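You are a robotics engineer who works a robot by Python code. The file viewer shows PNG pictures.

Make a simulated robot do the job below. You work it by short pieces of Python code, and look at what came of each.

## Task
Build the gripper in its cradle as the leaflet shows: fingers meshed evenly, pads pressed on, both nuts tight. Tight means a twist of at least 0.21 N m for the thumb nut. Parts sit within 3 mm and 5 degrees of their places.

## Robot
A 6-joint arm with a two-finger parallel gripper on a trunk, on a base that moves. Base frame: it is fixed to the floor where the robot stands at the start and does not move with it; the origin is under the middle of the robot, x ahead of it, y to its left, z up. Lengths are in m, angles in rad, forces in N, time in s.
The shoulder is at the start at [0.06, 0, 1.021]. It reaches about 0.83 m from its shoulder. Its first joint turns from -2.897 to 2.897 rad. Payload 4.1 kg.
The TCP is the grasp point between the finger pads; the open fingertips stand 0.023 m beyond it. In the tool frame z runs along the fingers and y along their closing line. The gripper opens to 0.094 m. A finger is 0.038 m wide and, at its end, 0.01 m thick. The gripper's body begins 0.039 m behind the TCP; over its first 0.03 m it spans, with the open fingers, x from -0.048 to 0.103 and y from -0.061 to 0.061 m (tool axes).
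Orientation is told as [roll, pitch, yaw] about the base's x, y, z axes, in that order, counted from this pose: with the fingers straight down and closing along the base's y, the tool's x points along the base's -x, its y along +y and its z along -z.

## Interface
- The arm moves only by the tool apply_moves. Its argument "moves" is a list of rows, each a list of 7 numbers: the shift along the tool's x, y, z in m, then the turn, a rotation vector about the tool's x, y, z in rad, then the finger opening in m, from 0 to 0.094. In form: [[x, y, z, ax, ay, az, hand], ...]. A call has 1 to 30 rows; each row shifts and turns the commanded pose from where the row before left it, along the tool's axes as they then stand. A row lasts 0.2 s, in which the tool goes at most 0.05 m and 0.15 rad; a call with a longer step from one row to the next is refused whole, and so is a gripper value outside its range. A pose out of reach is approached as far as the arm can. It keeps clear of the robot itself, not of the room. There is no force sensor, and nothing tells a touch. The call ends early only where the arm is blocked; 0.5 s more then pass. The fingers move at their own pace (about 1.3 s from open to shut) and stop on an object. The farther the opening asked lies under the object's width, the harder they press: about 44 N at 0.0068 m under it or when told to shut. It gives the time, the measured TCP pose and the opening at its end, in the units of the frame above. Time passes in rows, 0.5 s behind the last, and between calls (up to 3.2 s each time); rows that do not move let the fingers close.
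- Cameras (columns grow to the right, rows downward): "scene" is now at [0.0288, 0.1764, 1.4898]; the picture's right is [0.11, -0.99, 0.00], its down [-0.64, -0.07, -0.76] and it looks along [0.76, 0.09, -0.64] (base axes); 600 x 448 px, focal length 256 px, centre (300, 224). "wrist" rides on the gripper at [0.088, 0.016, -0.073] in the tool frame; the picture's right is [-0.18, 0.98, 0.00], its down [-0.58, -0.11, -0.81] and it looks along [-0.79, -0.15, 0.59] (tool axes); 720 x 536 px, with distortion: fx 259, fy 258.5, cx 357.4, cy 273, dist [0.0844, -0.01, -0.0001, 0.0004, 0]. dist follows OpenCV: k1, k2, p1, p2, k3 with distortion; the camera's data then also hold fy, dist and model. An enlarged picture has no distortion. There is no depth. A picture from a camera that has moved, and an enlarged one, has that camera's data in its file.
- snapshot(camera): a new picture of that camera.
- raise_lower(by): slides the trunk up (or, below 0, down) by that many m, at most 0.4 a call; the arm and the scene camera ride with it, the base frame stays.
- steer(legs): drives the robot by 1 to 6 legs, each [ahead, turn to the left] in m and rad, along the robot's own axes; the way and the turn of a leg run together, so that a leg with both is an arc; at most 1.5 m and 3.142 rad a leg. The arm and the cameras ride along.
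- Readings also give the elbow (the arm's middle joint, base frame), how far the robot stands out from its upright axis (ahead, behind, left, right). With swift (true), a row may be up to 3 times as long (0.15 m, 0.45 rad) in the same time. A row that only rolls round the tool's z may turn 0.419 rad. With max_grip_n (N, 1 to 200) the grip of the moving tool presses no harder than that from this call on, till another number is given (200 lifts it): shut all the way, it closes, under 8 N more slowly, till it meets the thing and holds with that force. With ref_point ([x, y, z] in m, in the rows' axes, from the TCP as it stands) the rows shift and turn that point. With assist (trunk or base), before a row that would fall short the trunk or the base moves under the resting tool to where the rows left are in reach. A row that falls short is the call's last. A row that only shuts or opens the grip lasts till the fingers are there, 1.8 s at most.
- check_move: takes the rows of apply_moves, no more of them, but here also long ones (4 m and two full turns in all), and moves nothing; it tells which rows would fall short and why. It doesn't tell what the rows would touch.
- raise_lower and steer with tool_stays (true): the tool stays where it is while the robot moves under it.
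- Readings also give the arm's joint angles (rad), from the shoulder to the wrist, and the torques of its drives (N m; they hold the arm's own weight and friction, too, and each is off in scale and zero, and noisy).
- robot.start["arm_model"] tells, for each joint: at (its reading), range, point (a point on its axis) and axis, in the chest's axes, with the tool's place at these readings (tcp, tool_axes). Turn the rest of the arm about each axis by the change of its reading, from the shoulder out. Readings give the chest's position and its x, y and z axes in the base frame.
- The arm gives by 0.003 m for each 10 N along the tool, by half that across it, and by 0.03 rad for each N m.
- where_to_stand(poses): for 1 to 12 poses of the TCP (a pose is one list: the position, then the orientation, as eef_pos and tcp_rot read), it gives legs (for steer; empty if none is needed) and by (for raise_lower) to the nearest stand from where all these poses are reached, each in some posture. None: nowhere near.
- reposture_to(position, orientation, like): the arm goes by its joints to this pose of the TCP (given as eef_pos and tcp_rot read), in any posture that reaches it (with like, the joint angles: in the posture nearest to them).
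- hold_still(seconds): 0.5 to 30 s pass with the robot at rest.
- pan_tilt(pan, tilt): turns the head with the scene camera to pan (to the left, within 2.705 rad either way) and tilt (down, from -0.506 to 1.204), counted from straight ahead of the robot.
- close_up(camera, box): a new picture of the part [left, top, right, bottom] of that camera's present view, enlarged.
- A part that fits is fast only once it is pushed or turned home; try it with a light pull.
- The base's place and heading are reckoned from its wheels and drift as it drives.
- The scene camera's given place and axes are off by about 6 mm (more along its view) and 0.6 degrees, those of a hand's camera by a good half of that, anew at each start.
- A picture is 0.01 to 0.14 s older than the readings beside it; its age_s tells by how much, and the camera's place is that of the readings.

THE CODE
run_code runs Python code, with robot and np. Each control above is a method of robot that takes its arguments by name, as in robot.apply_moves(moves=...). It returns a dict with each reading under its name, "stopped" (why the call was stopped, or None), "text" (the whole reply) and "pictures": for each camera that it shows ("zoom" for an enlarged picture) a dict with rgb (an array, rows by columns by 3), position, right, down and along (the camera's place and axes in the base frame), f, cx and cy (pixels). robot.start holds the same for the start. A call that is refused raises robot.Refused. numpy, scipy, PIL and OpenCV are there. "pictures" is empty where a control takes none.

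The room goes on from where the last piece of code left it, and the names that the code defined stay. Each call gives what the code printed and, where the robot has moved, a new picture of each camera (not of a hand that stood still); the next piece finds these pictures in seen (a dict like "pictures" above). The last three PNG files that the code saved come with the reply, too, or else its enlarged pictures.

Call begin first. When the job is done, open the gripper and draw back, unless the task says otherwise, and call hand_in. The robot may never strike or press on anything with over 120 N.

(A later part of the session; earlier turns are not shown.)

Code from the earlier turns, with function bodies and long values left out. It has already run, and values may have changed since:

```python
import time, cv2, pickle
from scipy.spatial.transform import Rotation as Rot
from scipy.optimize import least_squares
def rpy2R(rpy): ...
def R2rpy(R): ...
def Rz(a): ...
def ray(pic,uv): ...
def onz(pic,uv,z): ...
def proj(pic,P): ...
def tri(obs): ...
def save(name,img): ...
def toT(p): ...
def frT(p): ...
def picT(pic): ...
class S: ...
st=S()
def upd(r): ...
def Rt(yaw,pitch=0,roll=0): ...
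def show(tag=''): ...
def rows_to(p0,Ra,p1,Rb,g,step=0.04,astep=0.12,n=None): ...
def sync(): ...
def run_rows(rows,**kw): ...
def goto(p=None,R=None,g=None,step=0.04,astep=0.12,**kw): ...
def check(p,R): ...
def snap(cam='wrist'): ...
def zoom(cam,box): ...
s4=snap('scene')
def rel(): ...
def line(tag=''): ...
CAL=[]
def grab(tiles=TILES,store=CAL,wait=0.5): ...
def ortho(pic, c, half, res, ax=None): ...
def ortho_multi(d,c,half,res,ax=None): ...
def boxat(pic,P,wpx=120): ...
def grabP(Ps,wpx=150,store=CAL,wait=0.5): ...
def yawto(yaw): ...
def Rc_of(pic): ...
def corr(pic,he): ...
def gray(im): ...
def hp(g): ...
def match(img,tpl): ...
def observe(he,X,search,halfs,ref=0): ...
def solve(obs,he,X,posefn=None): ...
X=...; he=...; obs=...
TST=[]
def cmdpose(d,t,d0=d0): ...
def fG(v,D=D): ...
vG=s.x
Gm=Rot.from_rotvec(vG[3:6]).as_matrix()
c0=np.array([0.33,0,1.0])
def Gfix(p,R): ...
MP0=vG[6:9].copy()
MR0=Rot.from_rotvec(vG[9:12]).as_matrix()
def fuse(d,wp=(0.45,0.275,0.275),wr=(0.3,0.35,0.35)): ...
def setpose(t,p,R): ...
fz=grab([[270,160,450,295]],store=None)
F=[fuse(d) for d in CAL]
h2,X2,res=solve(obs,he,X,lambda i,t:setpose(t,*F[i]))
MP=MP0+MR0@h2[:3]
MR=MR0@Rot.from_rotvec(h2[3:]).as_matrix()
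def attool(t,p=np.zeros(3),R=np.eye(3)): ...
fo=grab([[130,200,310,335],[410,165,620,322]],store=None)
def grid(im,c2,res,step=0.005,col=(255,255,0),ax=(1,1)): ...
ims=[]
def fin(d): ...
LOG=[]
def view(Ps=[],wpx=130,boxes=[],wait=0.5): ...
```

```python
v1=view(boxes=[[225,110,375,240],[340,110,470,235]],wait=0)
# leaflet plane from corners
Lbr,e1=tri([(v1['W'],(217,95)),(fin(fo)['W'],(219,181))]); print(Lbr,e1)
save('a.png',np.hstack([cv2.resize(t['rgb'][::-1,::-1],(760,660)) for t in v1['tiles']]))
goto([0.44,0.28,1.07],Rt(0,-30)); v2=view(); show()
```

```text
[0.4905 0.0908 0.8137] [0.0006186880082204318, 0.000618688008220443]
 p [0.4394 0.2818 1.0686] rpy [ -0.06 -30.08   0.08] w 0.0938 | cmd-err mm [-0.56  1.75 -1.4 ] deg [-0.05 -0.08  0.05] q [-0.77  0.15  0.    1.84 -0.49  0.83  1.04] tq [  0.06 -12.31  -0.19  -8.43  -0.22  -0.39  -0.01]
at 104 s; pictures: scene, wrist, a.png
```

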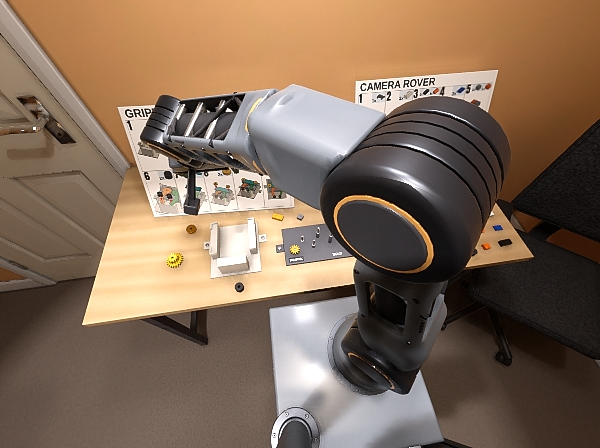

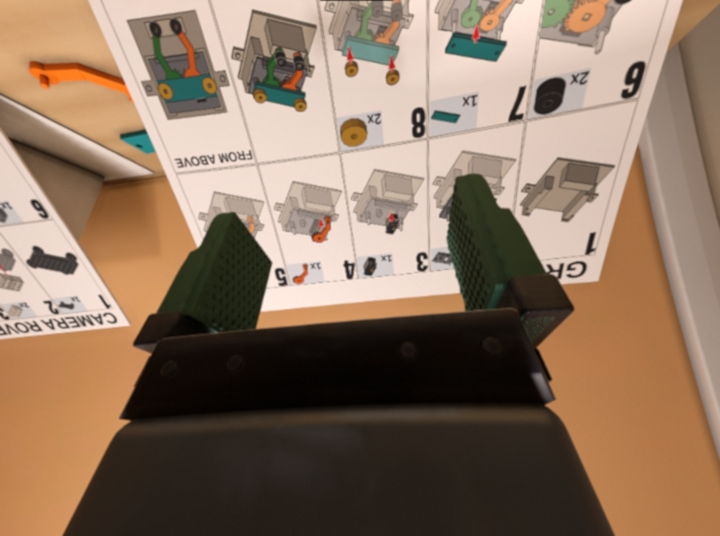

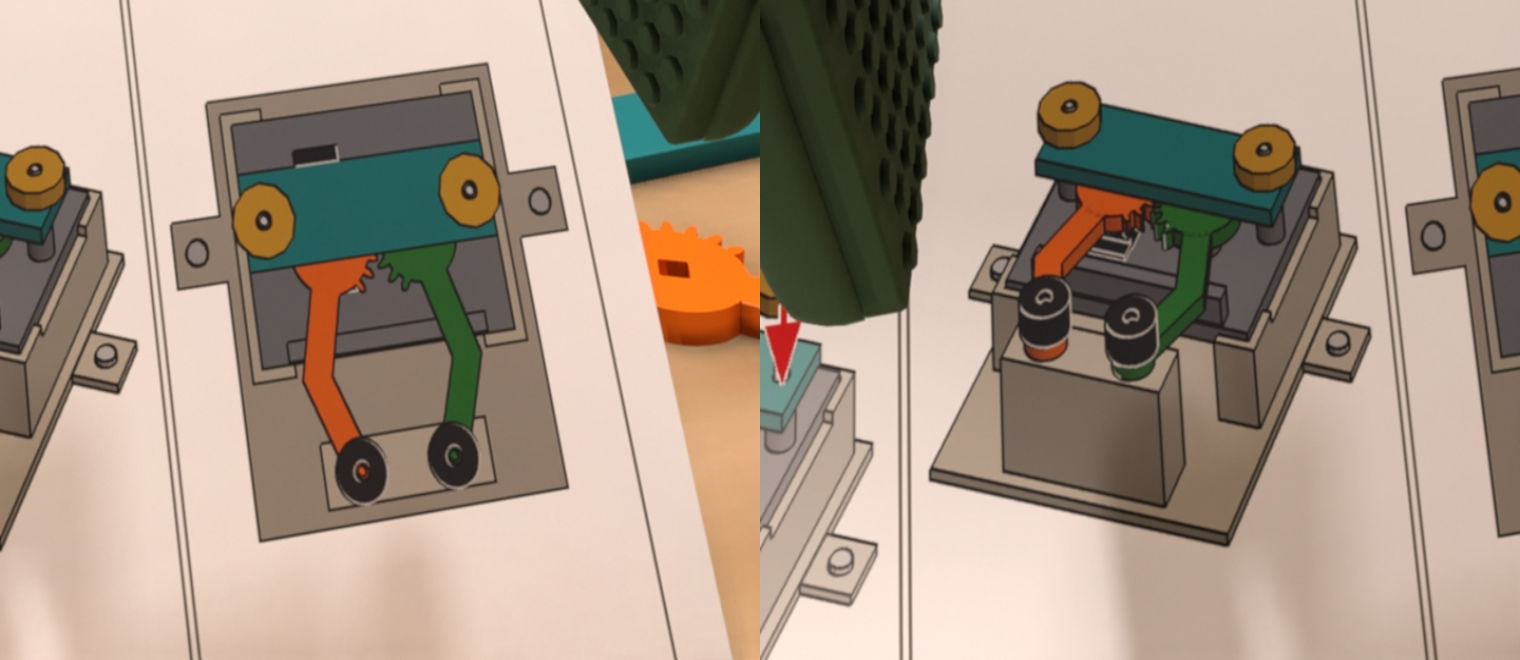

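```python
v2=view(boxes=[[335,160,445,280],[255,160,355,290],[520,0,650,100]],wait=0)
def flip(t,sz=None):
    a=np.ascontiguousarray(t['rgb'][::-1,::-1]); return a if sz is None else cv2.resize(a,None,fx=sz/a.shape[0],fy=sz/a.shape[0],interpolation=cv2.INTER_CUBIC)
save('a.png',np.hstack([flip(t,800) for t in v2['tiles'][:2]]))
save('b.png',flip(v2['tiles'][2],700))
Ltl,e=tri([(v2['W'],(598,281)),(s4,(118,107))]); Ltr,e2=tri([(v2['W'],(655,60)),(s4,(140,175))]); print(Ltl,e)
```

```text
[0.6643 0.5141 1.0854] [0.0005913875559304398, 0.000591387555930398]
at 104 s; pictures: b.png
```

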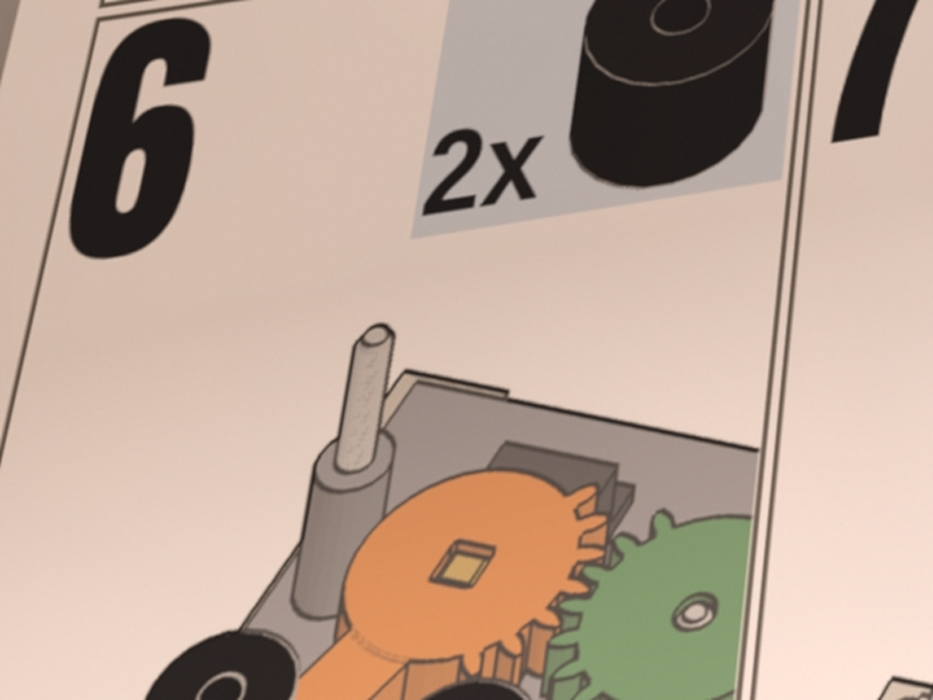

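View /workdir/runs/start0/a.png

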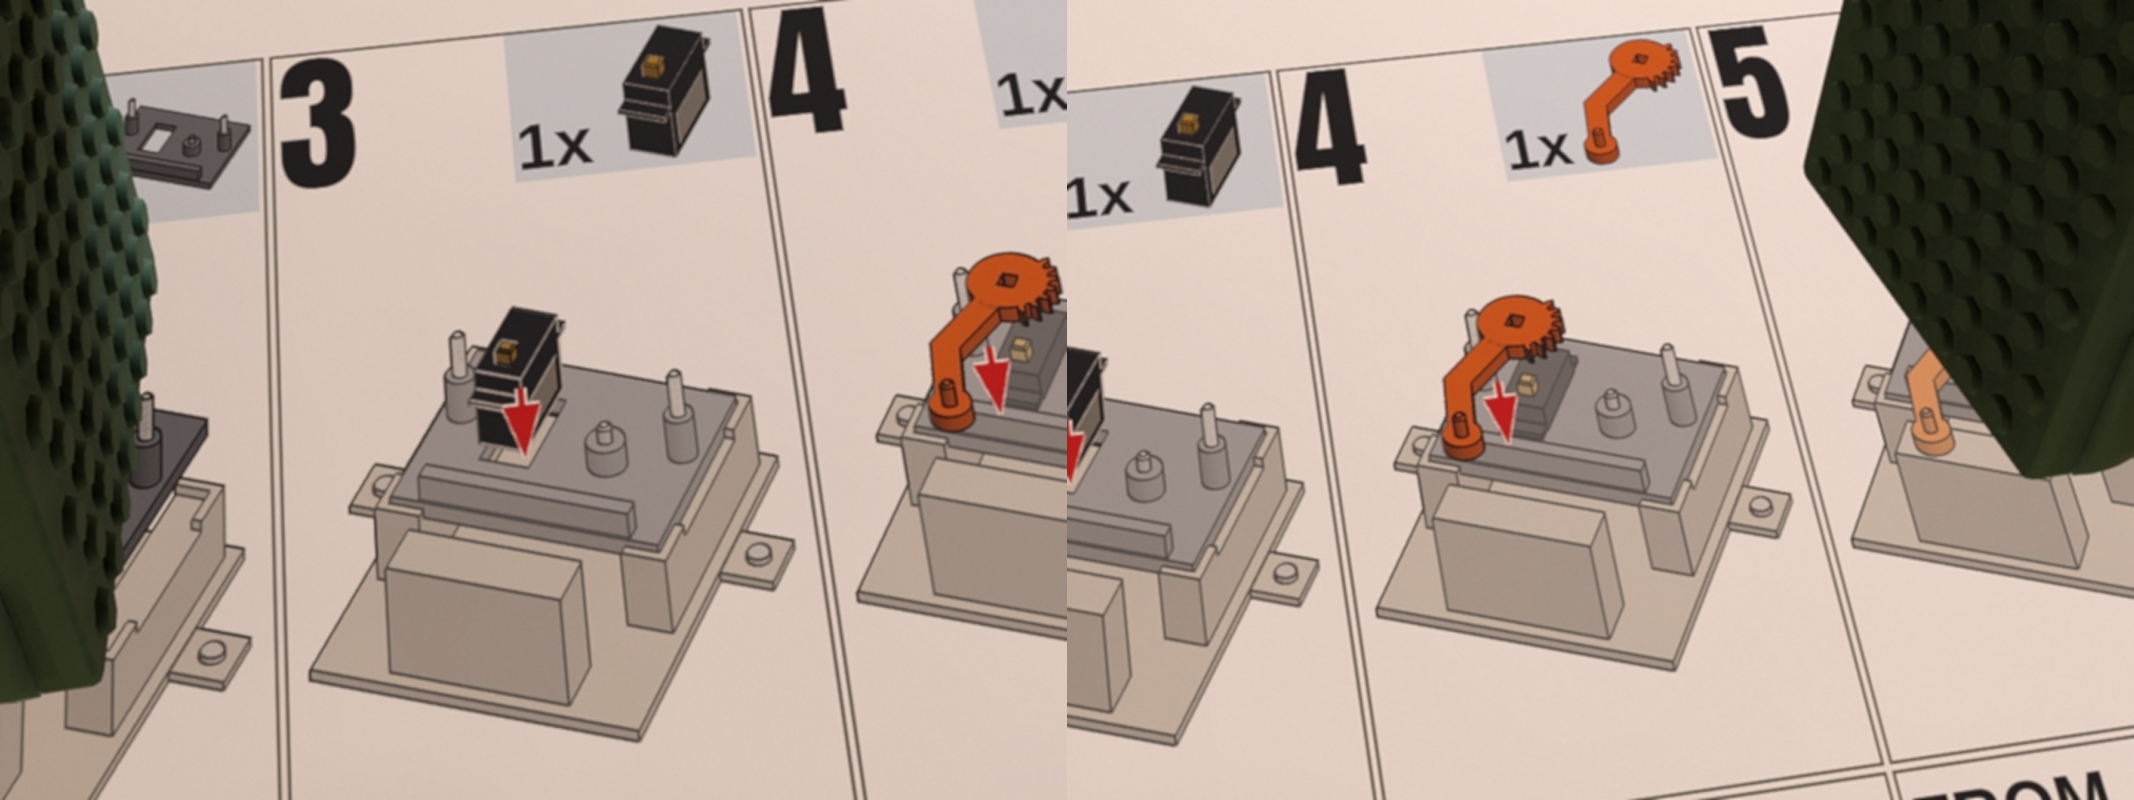

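```python
H=0.82
C0=np.array([0.372,0.287,0.86])
goto([0.38,0.28,1.03],Rt(0))
CV=[]
for (x,y,z,yaw) in [(0.395,0.287,0.98,0),(0.372,0.305,0.98,80),(0.355,0.287,0.99,170),(0.372,0.268,0.98,-85)]:
    yawto(yaw); goto([x,y,z],Rt(yaw))
    CV.append(view(boxes=[[130,0,370,180],[350,0,590,180],[240,90,480,270]]))
    print(((CV[-1]['p']-st.cp)*1000).round(1),((CV[-1]['fp']-st.cp)*1000).round(1))
def om(d,c,half,res,ax=None,gam=1.0):
    im,m=ortho(d['W'],c,half,res,ax)
    for t in d['T']:
        a,b=ortho(t,c,half,res,ax); b=cv2.erode(b.astype(np.uint8),np.ones((3,3)))>0; im[b]=a[b]
    if gam!=1: im=(255*(im/255.)**gam).astype(np.uint8)
    return im
def omg(d,c,half,res,gam=1.0,step=0.01): return grid(om(d,c,half,res,gam=gam),(c[1],c[0]),res,step=step,col=(0,0,255),ax=(-1,-1))
def tile(ims,n=2):
    ims=list(ims)
    while len(ims)%n: ims.append(ims[0]*0)
    return np.vstack([np.hstack(ims[i:i+n]) for i in range(0,len(ims),n)])
save('c1.png',tile([omg(d,C0,(0.09,0.085),0.00022,gam=1.8) for d in CV]))
```

```text
[-0.2 -2.2 -1.3] [-0.1 -1.  -0.8]
[-0.8  0.3 -0.2] [-0.1  0.  -0. ]
[-0.3 -0.8 -1.7] [-0.2 -0.6 -1. ]
[-0.6 -0.9 -0.8] [-0.1 -0.8 -0.6]
at 123 s; pictures: scene, wrist, c1.png
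```

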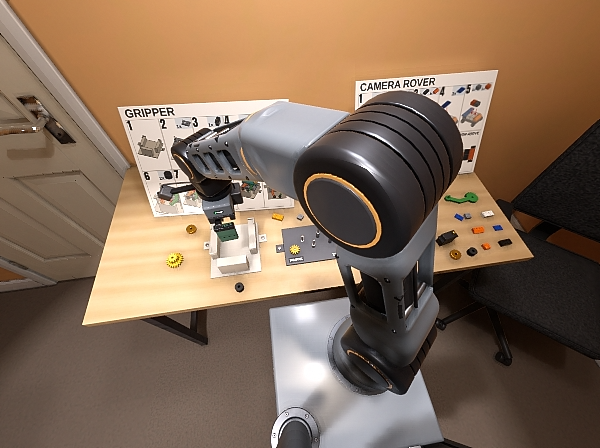

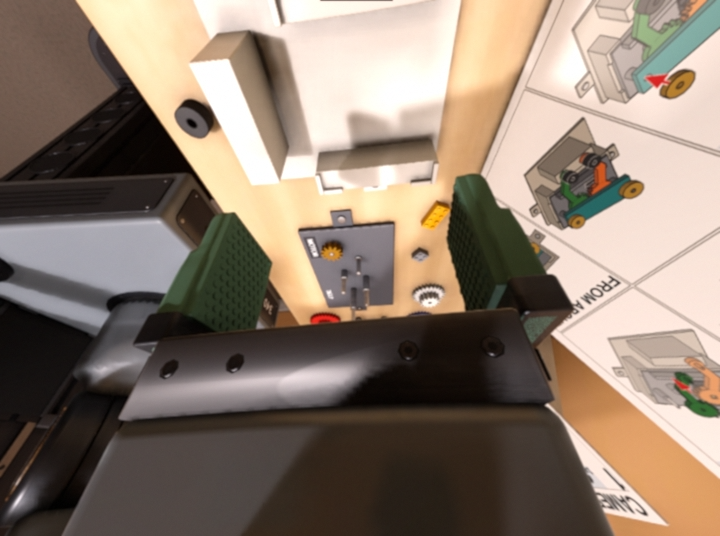

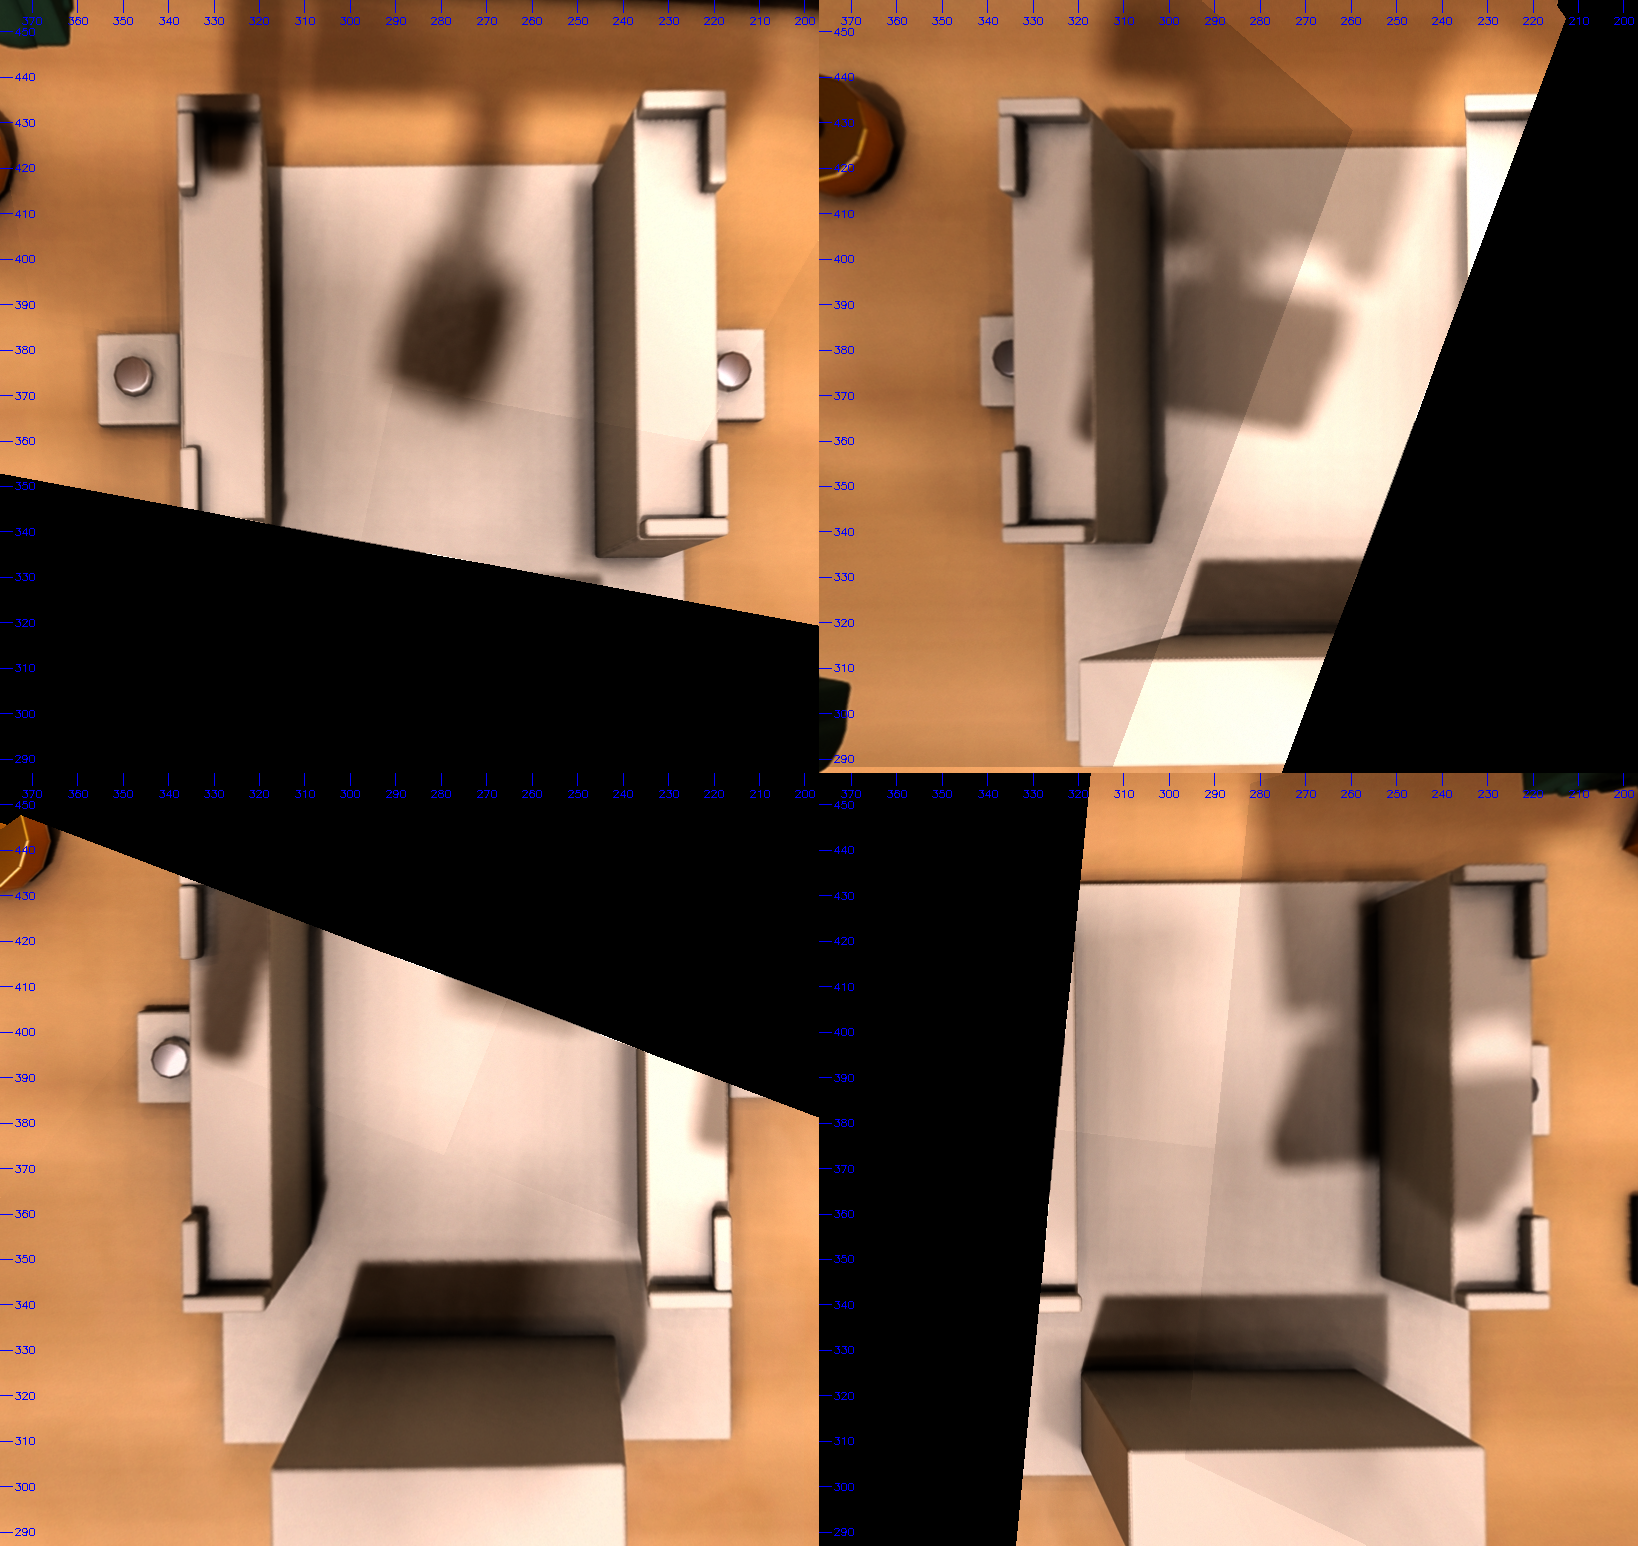

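```python
yawto(0)
goto([0.38,0.0,1.03],Rt(0))
P0=np.array([0.415,-0.275,0.828])
PV=[]
for (x,y,z,yaw) in [(0.40,-0.27,0.96,0),(0.41,-0.285,0.96,85),(0.42,-0.26,0.96,-85),(0.425,-0.27,0.97,-170)]:
    yawto(yaw); goto([x,y,z],Rt(yaw))
    PV.append(view(boxes=[[130,0,370,180],[350,0,590,180],[240,90,480,270]]))
    print(((PV[-1]['p']-st.cp)*1000).round(1),((PV[-1]['fp']-st.cp)*1000).round(1))
save('c1.png',tile([omg(d,P0,(0.09,0.085),0.00022,gam=0.9) for d in PV]))
```

```text
[-2.7 -1.5 -1.6] [-1.3 -0.8 -1.1]
[-0.5 -0.2 -1.1] [-0.3 -0.2 -0.6]
[ 0.5 -1.8 -1.6] [ 0.3 -0.9 -0.7]
[-1.  -0.4 -0.8] [-0.4 -0.1 -0.5]
at 141 s; pictures: scene, wrist, c1.png
```

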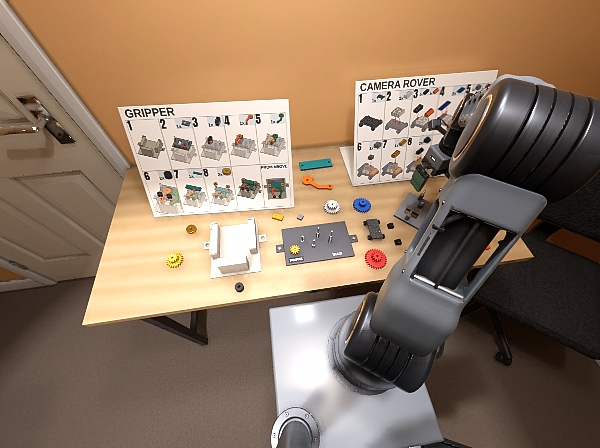

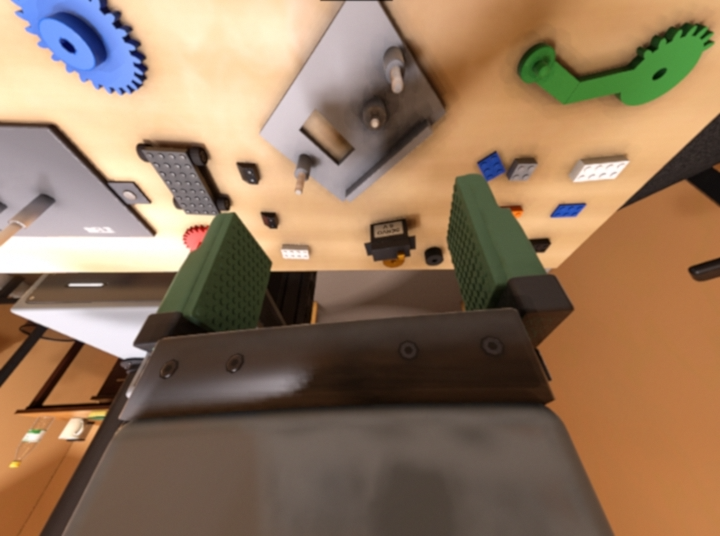

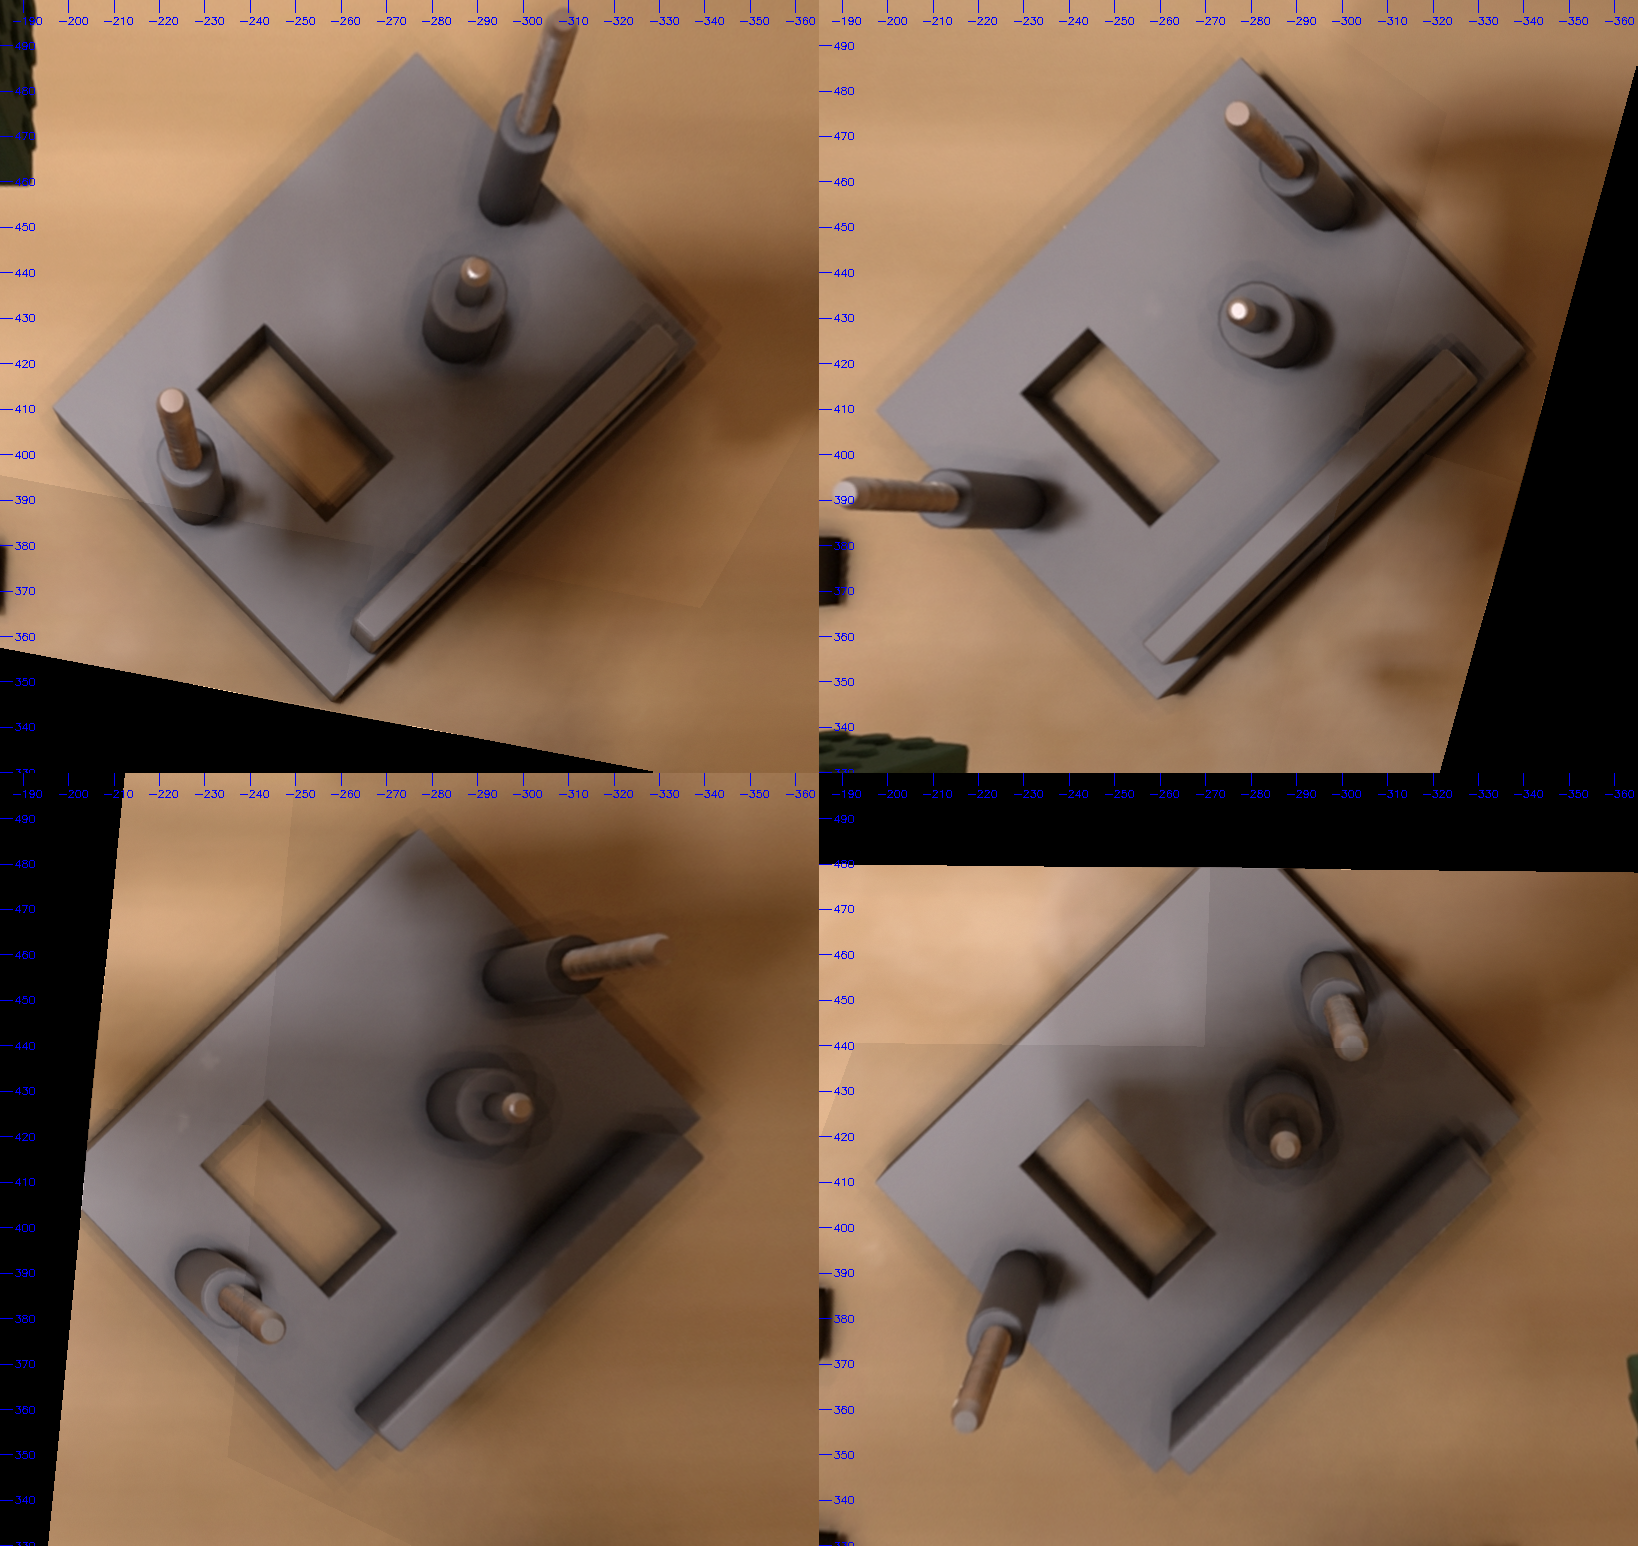

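```python
def opt(c,half,res,uv):
    half=np.broadcast_to(half,2); nu,nv=int(round(half[0]/res)),int(round(half[1]/res))
    return np.array(c,float)+np.array([-(uv[1]-nv)*res,-(uv[0]-nu)*res,0])
def miniBA(views,pts,c,half,res,sig=0.5):
    names=list(pts); rays=[]
    for k,nm in enumerate(names):
        for i,uv in enumerate(pts[nm]):
            if uv is None: continue
            o=views[i]['W']['position']; d=opt(c,half,res,uv)-o; rays.append((k,i,o,d/np.linalg.norm(d)))
    n=len(views)
    def f(v):
        off=v[:3*n].reshape(n,3);X=v[3*n:].reshape(-1,3)
        return np.r_[np.concatenate([np.cross(X[k]-o-off[i],d)*1000/0.2 for k,i,o,d in rays]),off.ravel()*1000/sig]
    s=least_squares(f,np.r_[np.zeros(3*n),np.tile(c,len(names))],x_scale=0.001,loss='soft_l1')
    X=s.x[3*n:].reshape(-1,3); rr=np.linalg.norm(f(s.x)[:-3*n].reshape(-1,3),axis=1)*0.2
    print('view offsets',(s.x[:3*n]*1000).round(2).reshape(n,3).tolist())
    for k,nm in enumerate(names): print(nm,(X[k]*1000).round(1),[round(float(r_),2) for r_,ra in zip(rr,rays) if ra[0]==k])
    return dict(zip(names,X))
pts=dict(A=[(417,53),(423,58),(419,56),None],B=[(53,408),(57,410),None,(57,408)],C=[(335,697),(339,698),(337,697),(338,699)],D=[(697,343),(706,348),(700,345),(703,344)],
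h1=[(265,324),(269,328),(268,327),(268,327)],h2=[(197,390),(201,393),(200,392),(200,392)],h3=[(326,521),(331,526),(329,525),(329,526)],h4=[(394,457),(400,461),(397,459),(397,460)],
sL=[(172,401),(27,493),(272,557),(146,649)],sR=[None,(418,113),None,(533,273)],pin=[(475,270),(419,311),(519,335),(467,375)],
oL=[(186,457),(128,498),(229,524),(178,564)],boss=[(468,294),(438,320),(495,334),(464,353)],r1=[None,(347,664),(401,678),(371,701)],r2=[None,(658,376),(704,385),(673,409)])
PL=miniBA(PV,pts,P0,(0.09,0.085),0.00022)
pc=(PL['A']+PL['B']+PL['C']+PL['D'])/4
ey=(PL['B']-PL['A']+PL['C']-PL['D']); ex=(PL['A']-PL['D']+PL['B']-PL['C'])
ya=(np.arctan2(ex[1],ex[0])*0.4+(np.arctan2(ey[1],ey[0])-np.pi/2)*0.6); print('plate',pc,np.degrees(ya),np.degrees(np.arctan2(ex[1],ex[0])),np.degrees(np.arctan2(ey[1],ey[0]))-90)
for k,v in PL.items(): print(k,(Rz(-ya)@(v-pc)*1000).round(1))
```

```text
view offsets [[-0.54, -0.63, 0.07], [0.33, 0.48, 0.05], [0.01, -0.04, -0.01], [0.08, 0.09, -0.11]]
A [ 487.7 -277.4  827.8] [0.18, 0.1, 0.08]
B [ 410.  -197.2  827.6] [0.14, 0.37, 0.19]
C [ 346.5 -259.3  828. ] [0.44, 0.25, 0.13, 0.12]
D [ 424.1 -339.6  827.3] [0.42, 0.23, 0.06, 0.13]
h1 [ 428.1 -243.9  828.2] [0.05, 0.1, 0.07, 0.12]
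h2 [ 413.7 -229.   828.1] [0.14, 0.16, 0.08, 0.11]
h3 [ 384.6 -257.4  828.3] [0.12, 0.1, 0.07, 0.04]
h4 [ 398.9 -272.4  827.9] [0.03, 0.1, 0.08, 0.11]
sL [ 389.6 -229.2  871.3] [0.17, 0.1, 0.1, 0.12]
sR [ 455.3 -296.6  871.3] [0.0, 0.0]
pin [ 426.9 -286.3  848.4] [0.12, 0.14, 0.07, 0.21]
oL [ 389.7 -229.   848.8] [0.03, 0.08, 0.17, 0.16]
boss [ 427.1 -286.3  840.3] [0.1, 0.12, 0.21, 0.64]
r1 [ 355.7 -267.2  840. ] [0.21, 0.02, 0.21]
r2 [ 415.7 -330.9  838.7] [0.55, 0.49, 0.93]
plate [ 0.4171 -0.2684  0.8277] 44.15730502212799 44.34557552616564 44.031791352769574
A [ 44.4 -55.7   0.1]
B [44.5 56.  -0.1]
C [-44.3  55.7   0.4]
D [-44.6 -56.   -0.4]
h1 [24.9  9.9  0.5]
h2 [25.1 30.6  0.4]
h3 [-15.7  30.5   0.6]
h4 [-15.8   9.8   0.2]
sL [ 7.6 47.3 43.6]
sR [  7.7 -46.9  43.6]
pin [ -5.4 -19.7  20.7]
oL [ 7.8 47.3 21.1]
boss [ -5.4 -19.9  12.6]
r1 [-43.2  43.6  12.4]
r2 [-44.5 -43.9  11. ]
at 141 s; pictures: none, as the robot has not moved
```

```python
def zat(view,Pw,xy):
    o=view['W']['position']; d=Pw-o; t=np.dot(np.array(xy[:2])-o[:2],d[:2])/np.dot(d[:2],d[:2]); return o+t*d
for i,uv,k in [(1,(234,398),'h2'),(0,(62,425),'B'),(0,(268,350),'h1'),(3,(333,493),'h3'),(1,(281,340),'h1')]:
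    print(k,zat(PV[i],opt(P0,(0.09,0.085),0.00022,uv),PL[k]))
def drawpts(im,c,half,res,view,Ps,col=(0,255,0),closed=False):
    half=np.broadcast_to(half,2); nu,nv=int(round(half[0]/res)),int(round(half[1]/res))
    o=view['W']['position']; Ps=np.atleast_2d(Ps); Q=o+(Ps-o)*((c[2]-o[2])/(Ps[:,2]-o[2]))[:,None]
    uv=np.c_[nu-(Q[:,1]-c[1])/res,nv-(Q[:,0]-c[0])/res]
    if len(uv)>1: cv2.polylines(im,[np.round(uv*16).astype(np.int32)],closed,col,1,cv2.LINE_AA,4)
    else: cv2.drawMarker(im,tuple(int(round(a)) for a in uv[0]),col,cv2.MARKER_CROSS,9,1)
    return im
def rect(c,yaw,x0,x1,y0,y1,z): return np.array([np.r_[c[:2],0]+Rz(yaw)@np.array([x,y,0])+[0,0,z] for x,y in [(x0,y0),(x1,y0),(x1,y1),(x0,y1),(x0,y0)]])
def circ(c,r,n=48): a=np.linspace(0,2*np.pi,n+1); return np.array(c)+r*np.c_[np.cos(a),np.sin(a),0*a]
yawto(-46)
goto([pc[0],pc[1],0.91],Rt(np.degrees(ya)-90),g=0.094)
v=view(boxes=[[150,0,390,180],[330,0,570,180],[240,120,480,300]])
im=omg(v,P0,(0.09,0.085),0.00022)
drawpts(im,P0,(0.09,0.085),0.00022,v,rect(pc,ya,-.0445,.0445,-.056,.056,pc[2]))
drawpts(im,P0,(0.09,0.085),0.00022,v,rect(pc,ya,-.0158,.025,.0098,.0305,pc[2]))
save('c1.png',im); print((v['fp']-st.cp)*1000)
```

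```text
h2 [ 0.4141 -0.229   0.8168]
B [ 0.4098 -0.1968  0.8208]
h1 [ 0.428  -0.2437  0.8188]
h3 [ 0.3846 -0.2573  0.8162]
h1 [ 0.4264 -0.2433  0.8223]
[-0.3659 -0.3341 -0.3742]
at 147 s; pictures: scene, wrist, c1.png
```

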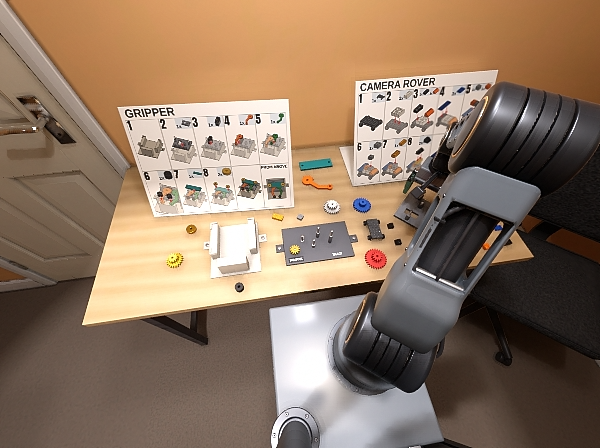

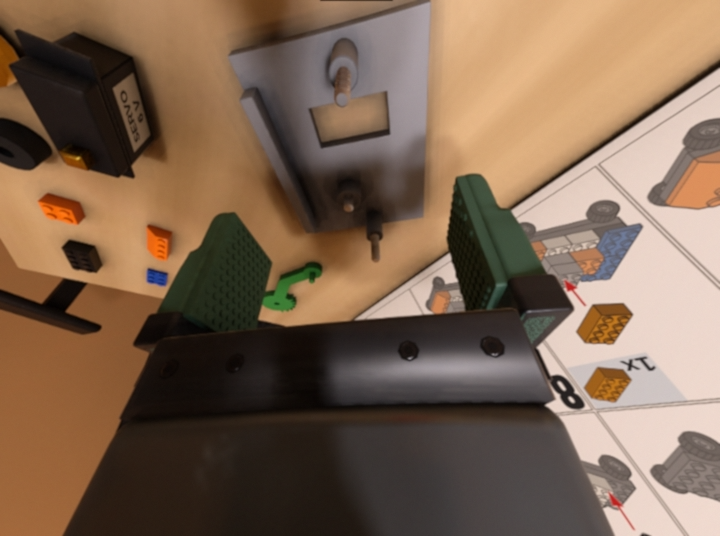

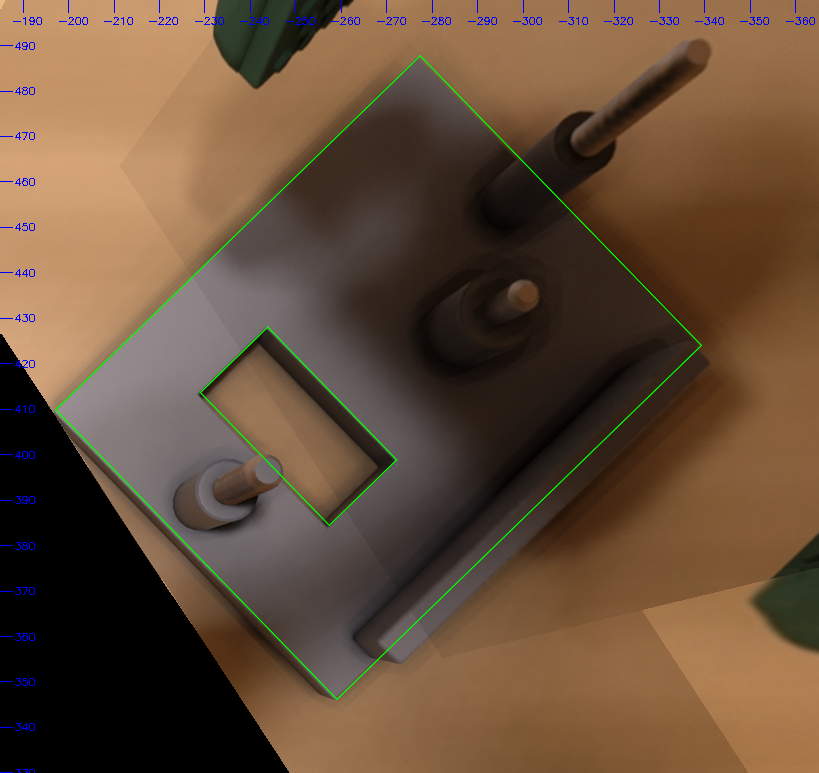

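```python
goto([pc[0],pc[1],0.856],step=0.015)
v=view(boxes=[[170,60,350,195],[340,40,520,175],[200,160,460,330]])
def overlay(t,polys,col=(0,255,0),sc=1.0,gam=1.0):
    im=t['rgb'] if gam==1 else (255*(t['rgb']/255.)**gam).astype(np.uint8)
    im=cv2.resize(im,None,fx=sc,fy=sc,interpolation=cv2.INTER_CUBIC)
    for j,Ps in enumerate(polys):
        c_=col[j] if isinstance(col,list) else col
        uv=proj(t,Ps)*sc-0.5
        if np.abs(uv).max()>1e5: continue
        if len(uv)>1: cv2.polylines(im,[np.round(uv*16).astype(np.int32)],False,c_,1,cv2.LINE_AA,4)
        else: cv2.drawMarker(im,tuple(int(round(a)) for a in uv[0]),c_,cv2.MARKER_CROSS,9,1)
    return im
pol=[rect(pc,ya,-.0445,.0445,-.056,.056,pc[2]),rect(pc,ya,-.0445,.0445,-.056,.056,pc[2]-0.008),rect(pc,ya,-.0158,.025,.0098,.0305,pc[2]),rect(pc,ya,-.0158,.025,.0098,.0305,pc[2]-0.008)]
save('c1.png',np.hstack([overlay(t,pol,gam=0.7) for t in v['T'][:2]])); print((v['fp']-st.cp)*1000)
```

```text
[ 0.1455 -0.2045 -0.8997]
at 148 s; pictures: scene, wrist, c1.png
```

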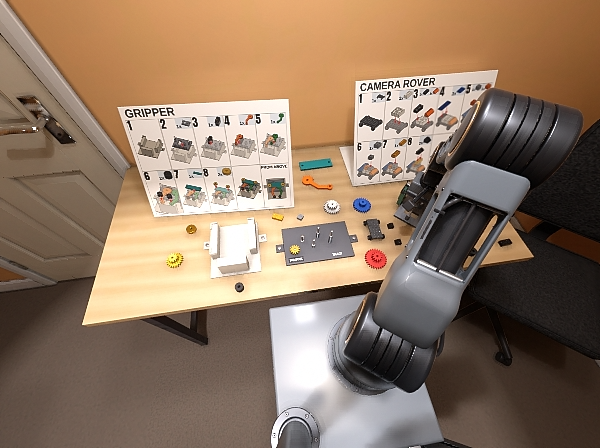

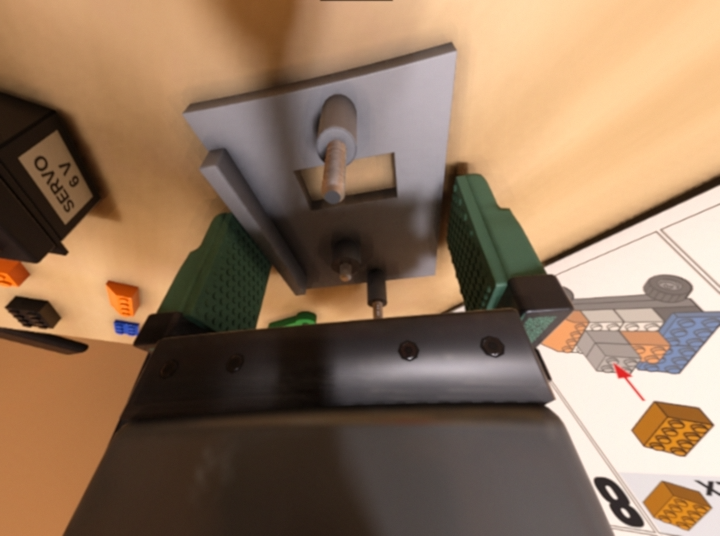

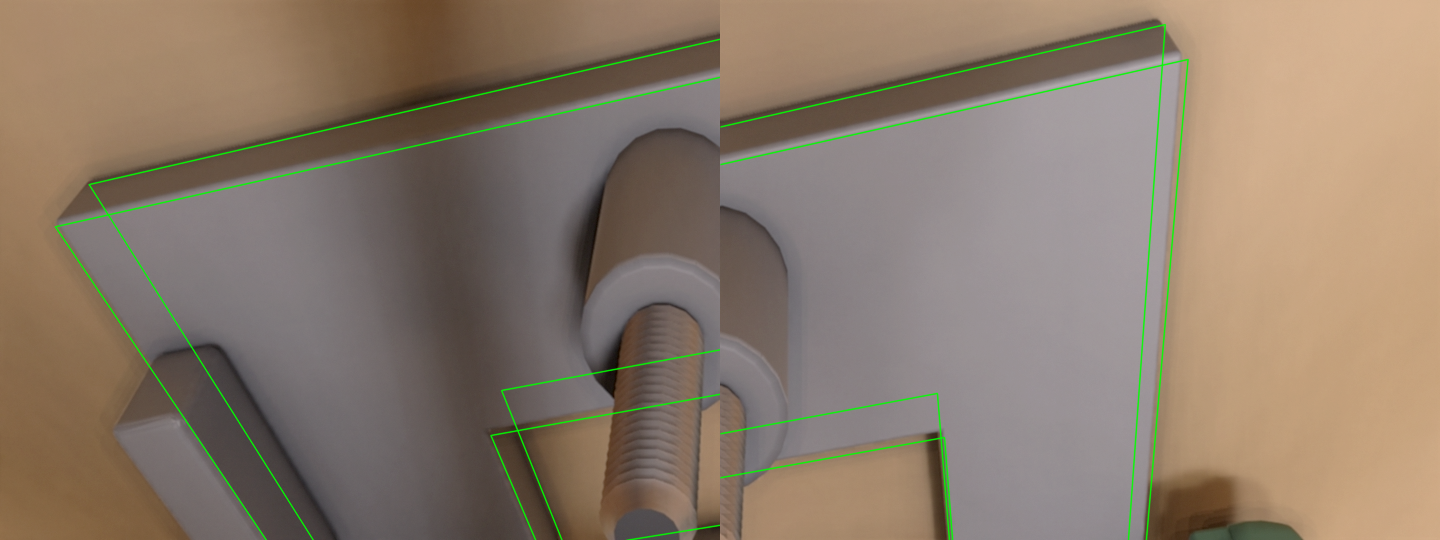

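```python
def grip(g,**kw):
    st.g=g
    upd(robot.apply_moves(moves=[[0,0,0,0,0,0,float(g)]],**kw)); upd(robot.hold_still(seconds=0.5)); return st.w
goto([pc[0],pc[1],0.8450],step=0.005); show()
va=view(boxes=[[170,60,350,195],[340,40,520,175]])
print(grip(0.0,max_grip_n=35)); show()
vb=view(boxes=[[170,60,350,195],[340,40,520,175]])
goto(st.cp+[0,0,0.015],step=0.005); 
vc=view(boxes=[[170,60,350,195],[340,40,520,175],[260,160,440,295]]); show()
save('c1.png',tile([x['T'][k]['rgb'] for x in (va,vb,vc) for k in (0,1)]))
```

```text
p [ 0.417  -0.269   0.8438] rpy [  0.06   0.11 -46.15] w 0.0938 | cmd-err mm [-0.05 -0.63 -1.2 ] deg [ 0.12  0.04 -0.31] q [0.65 0.6  0.   1.86 0.   0.68 0.16] tq [ -0.32 -15.63  -0.45  -6.3    0.15  -0.05   0.01]
0.0886
 p [ 0.4172 -0.2691  0.8439] rpy [  0.06   0.11 -46.15] w 0.0886 | cmd-err mm [ 0.14 -0.71 -1.1 ] deg [ 0.12  0.04 -0.31] q [0.65 0.6  0.   1.86 0.   0.68 0.16] tq [ -0.14 -15.83  -0.32  -6.46   0.07  -0.1    0.07]
 p [ 0.4166 -0.2686  0.8582] rpy [  0.06   0.11 -46.15] w 0.0886 | cmd-err mm [-0.43 -0.25 -1.8 ] deg [ 0.12  0.04 -0.31] q [0.65 0.56 0.   1.86 0.   0.72 0.16] tq [ -0.24 -16.22  -0.38  -6.32   0.15  -0.04   0.03]
at 153 s; pictures: scene, wrist, c1.png
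```

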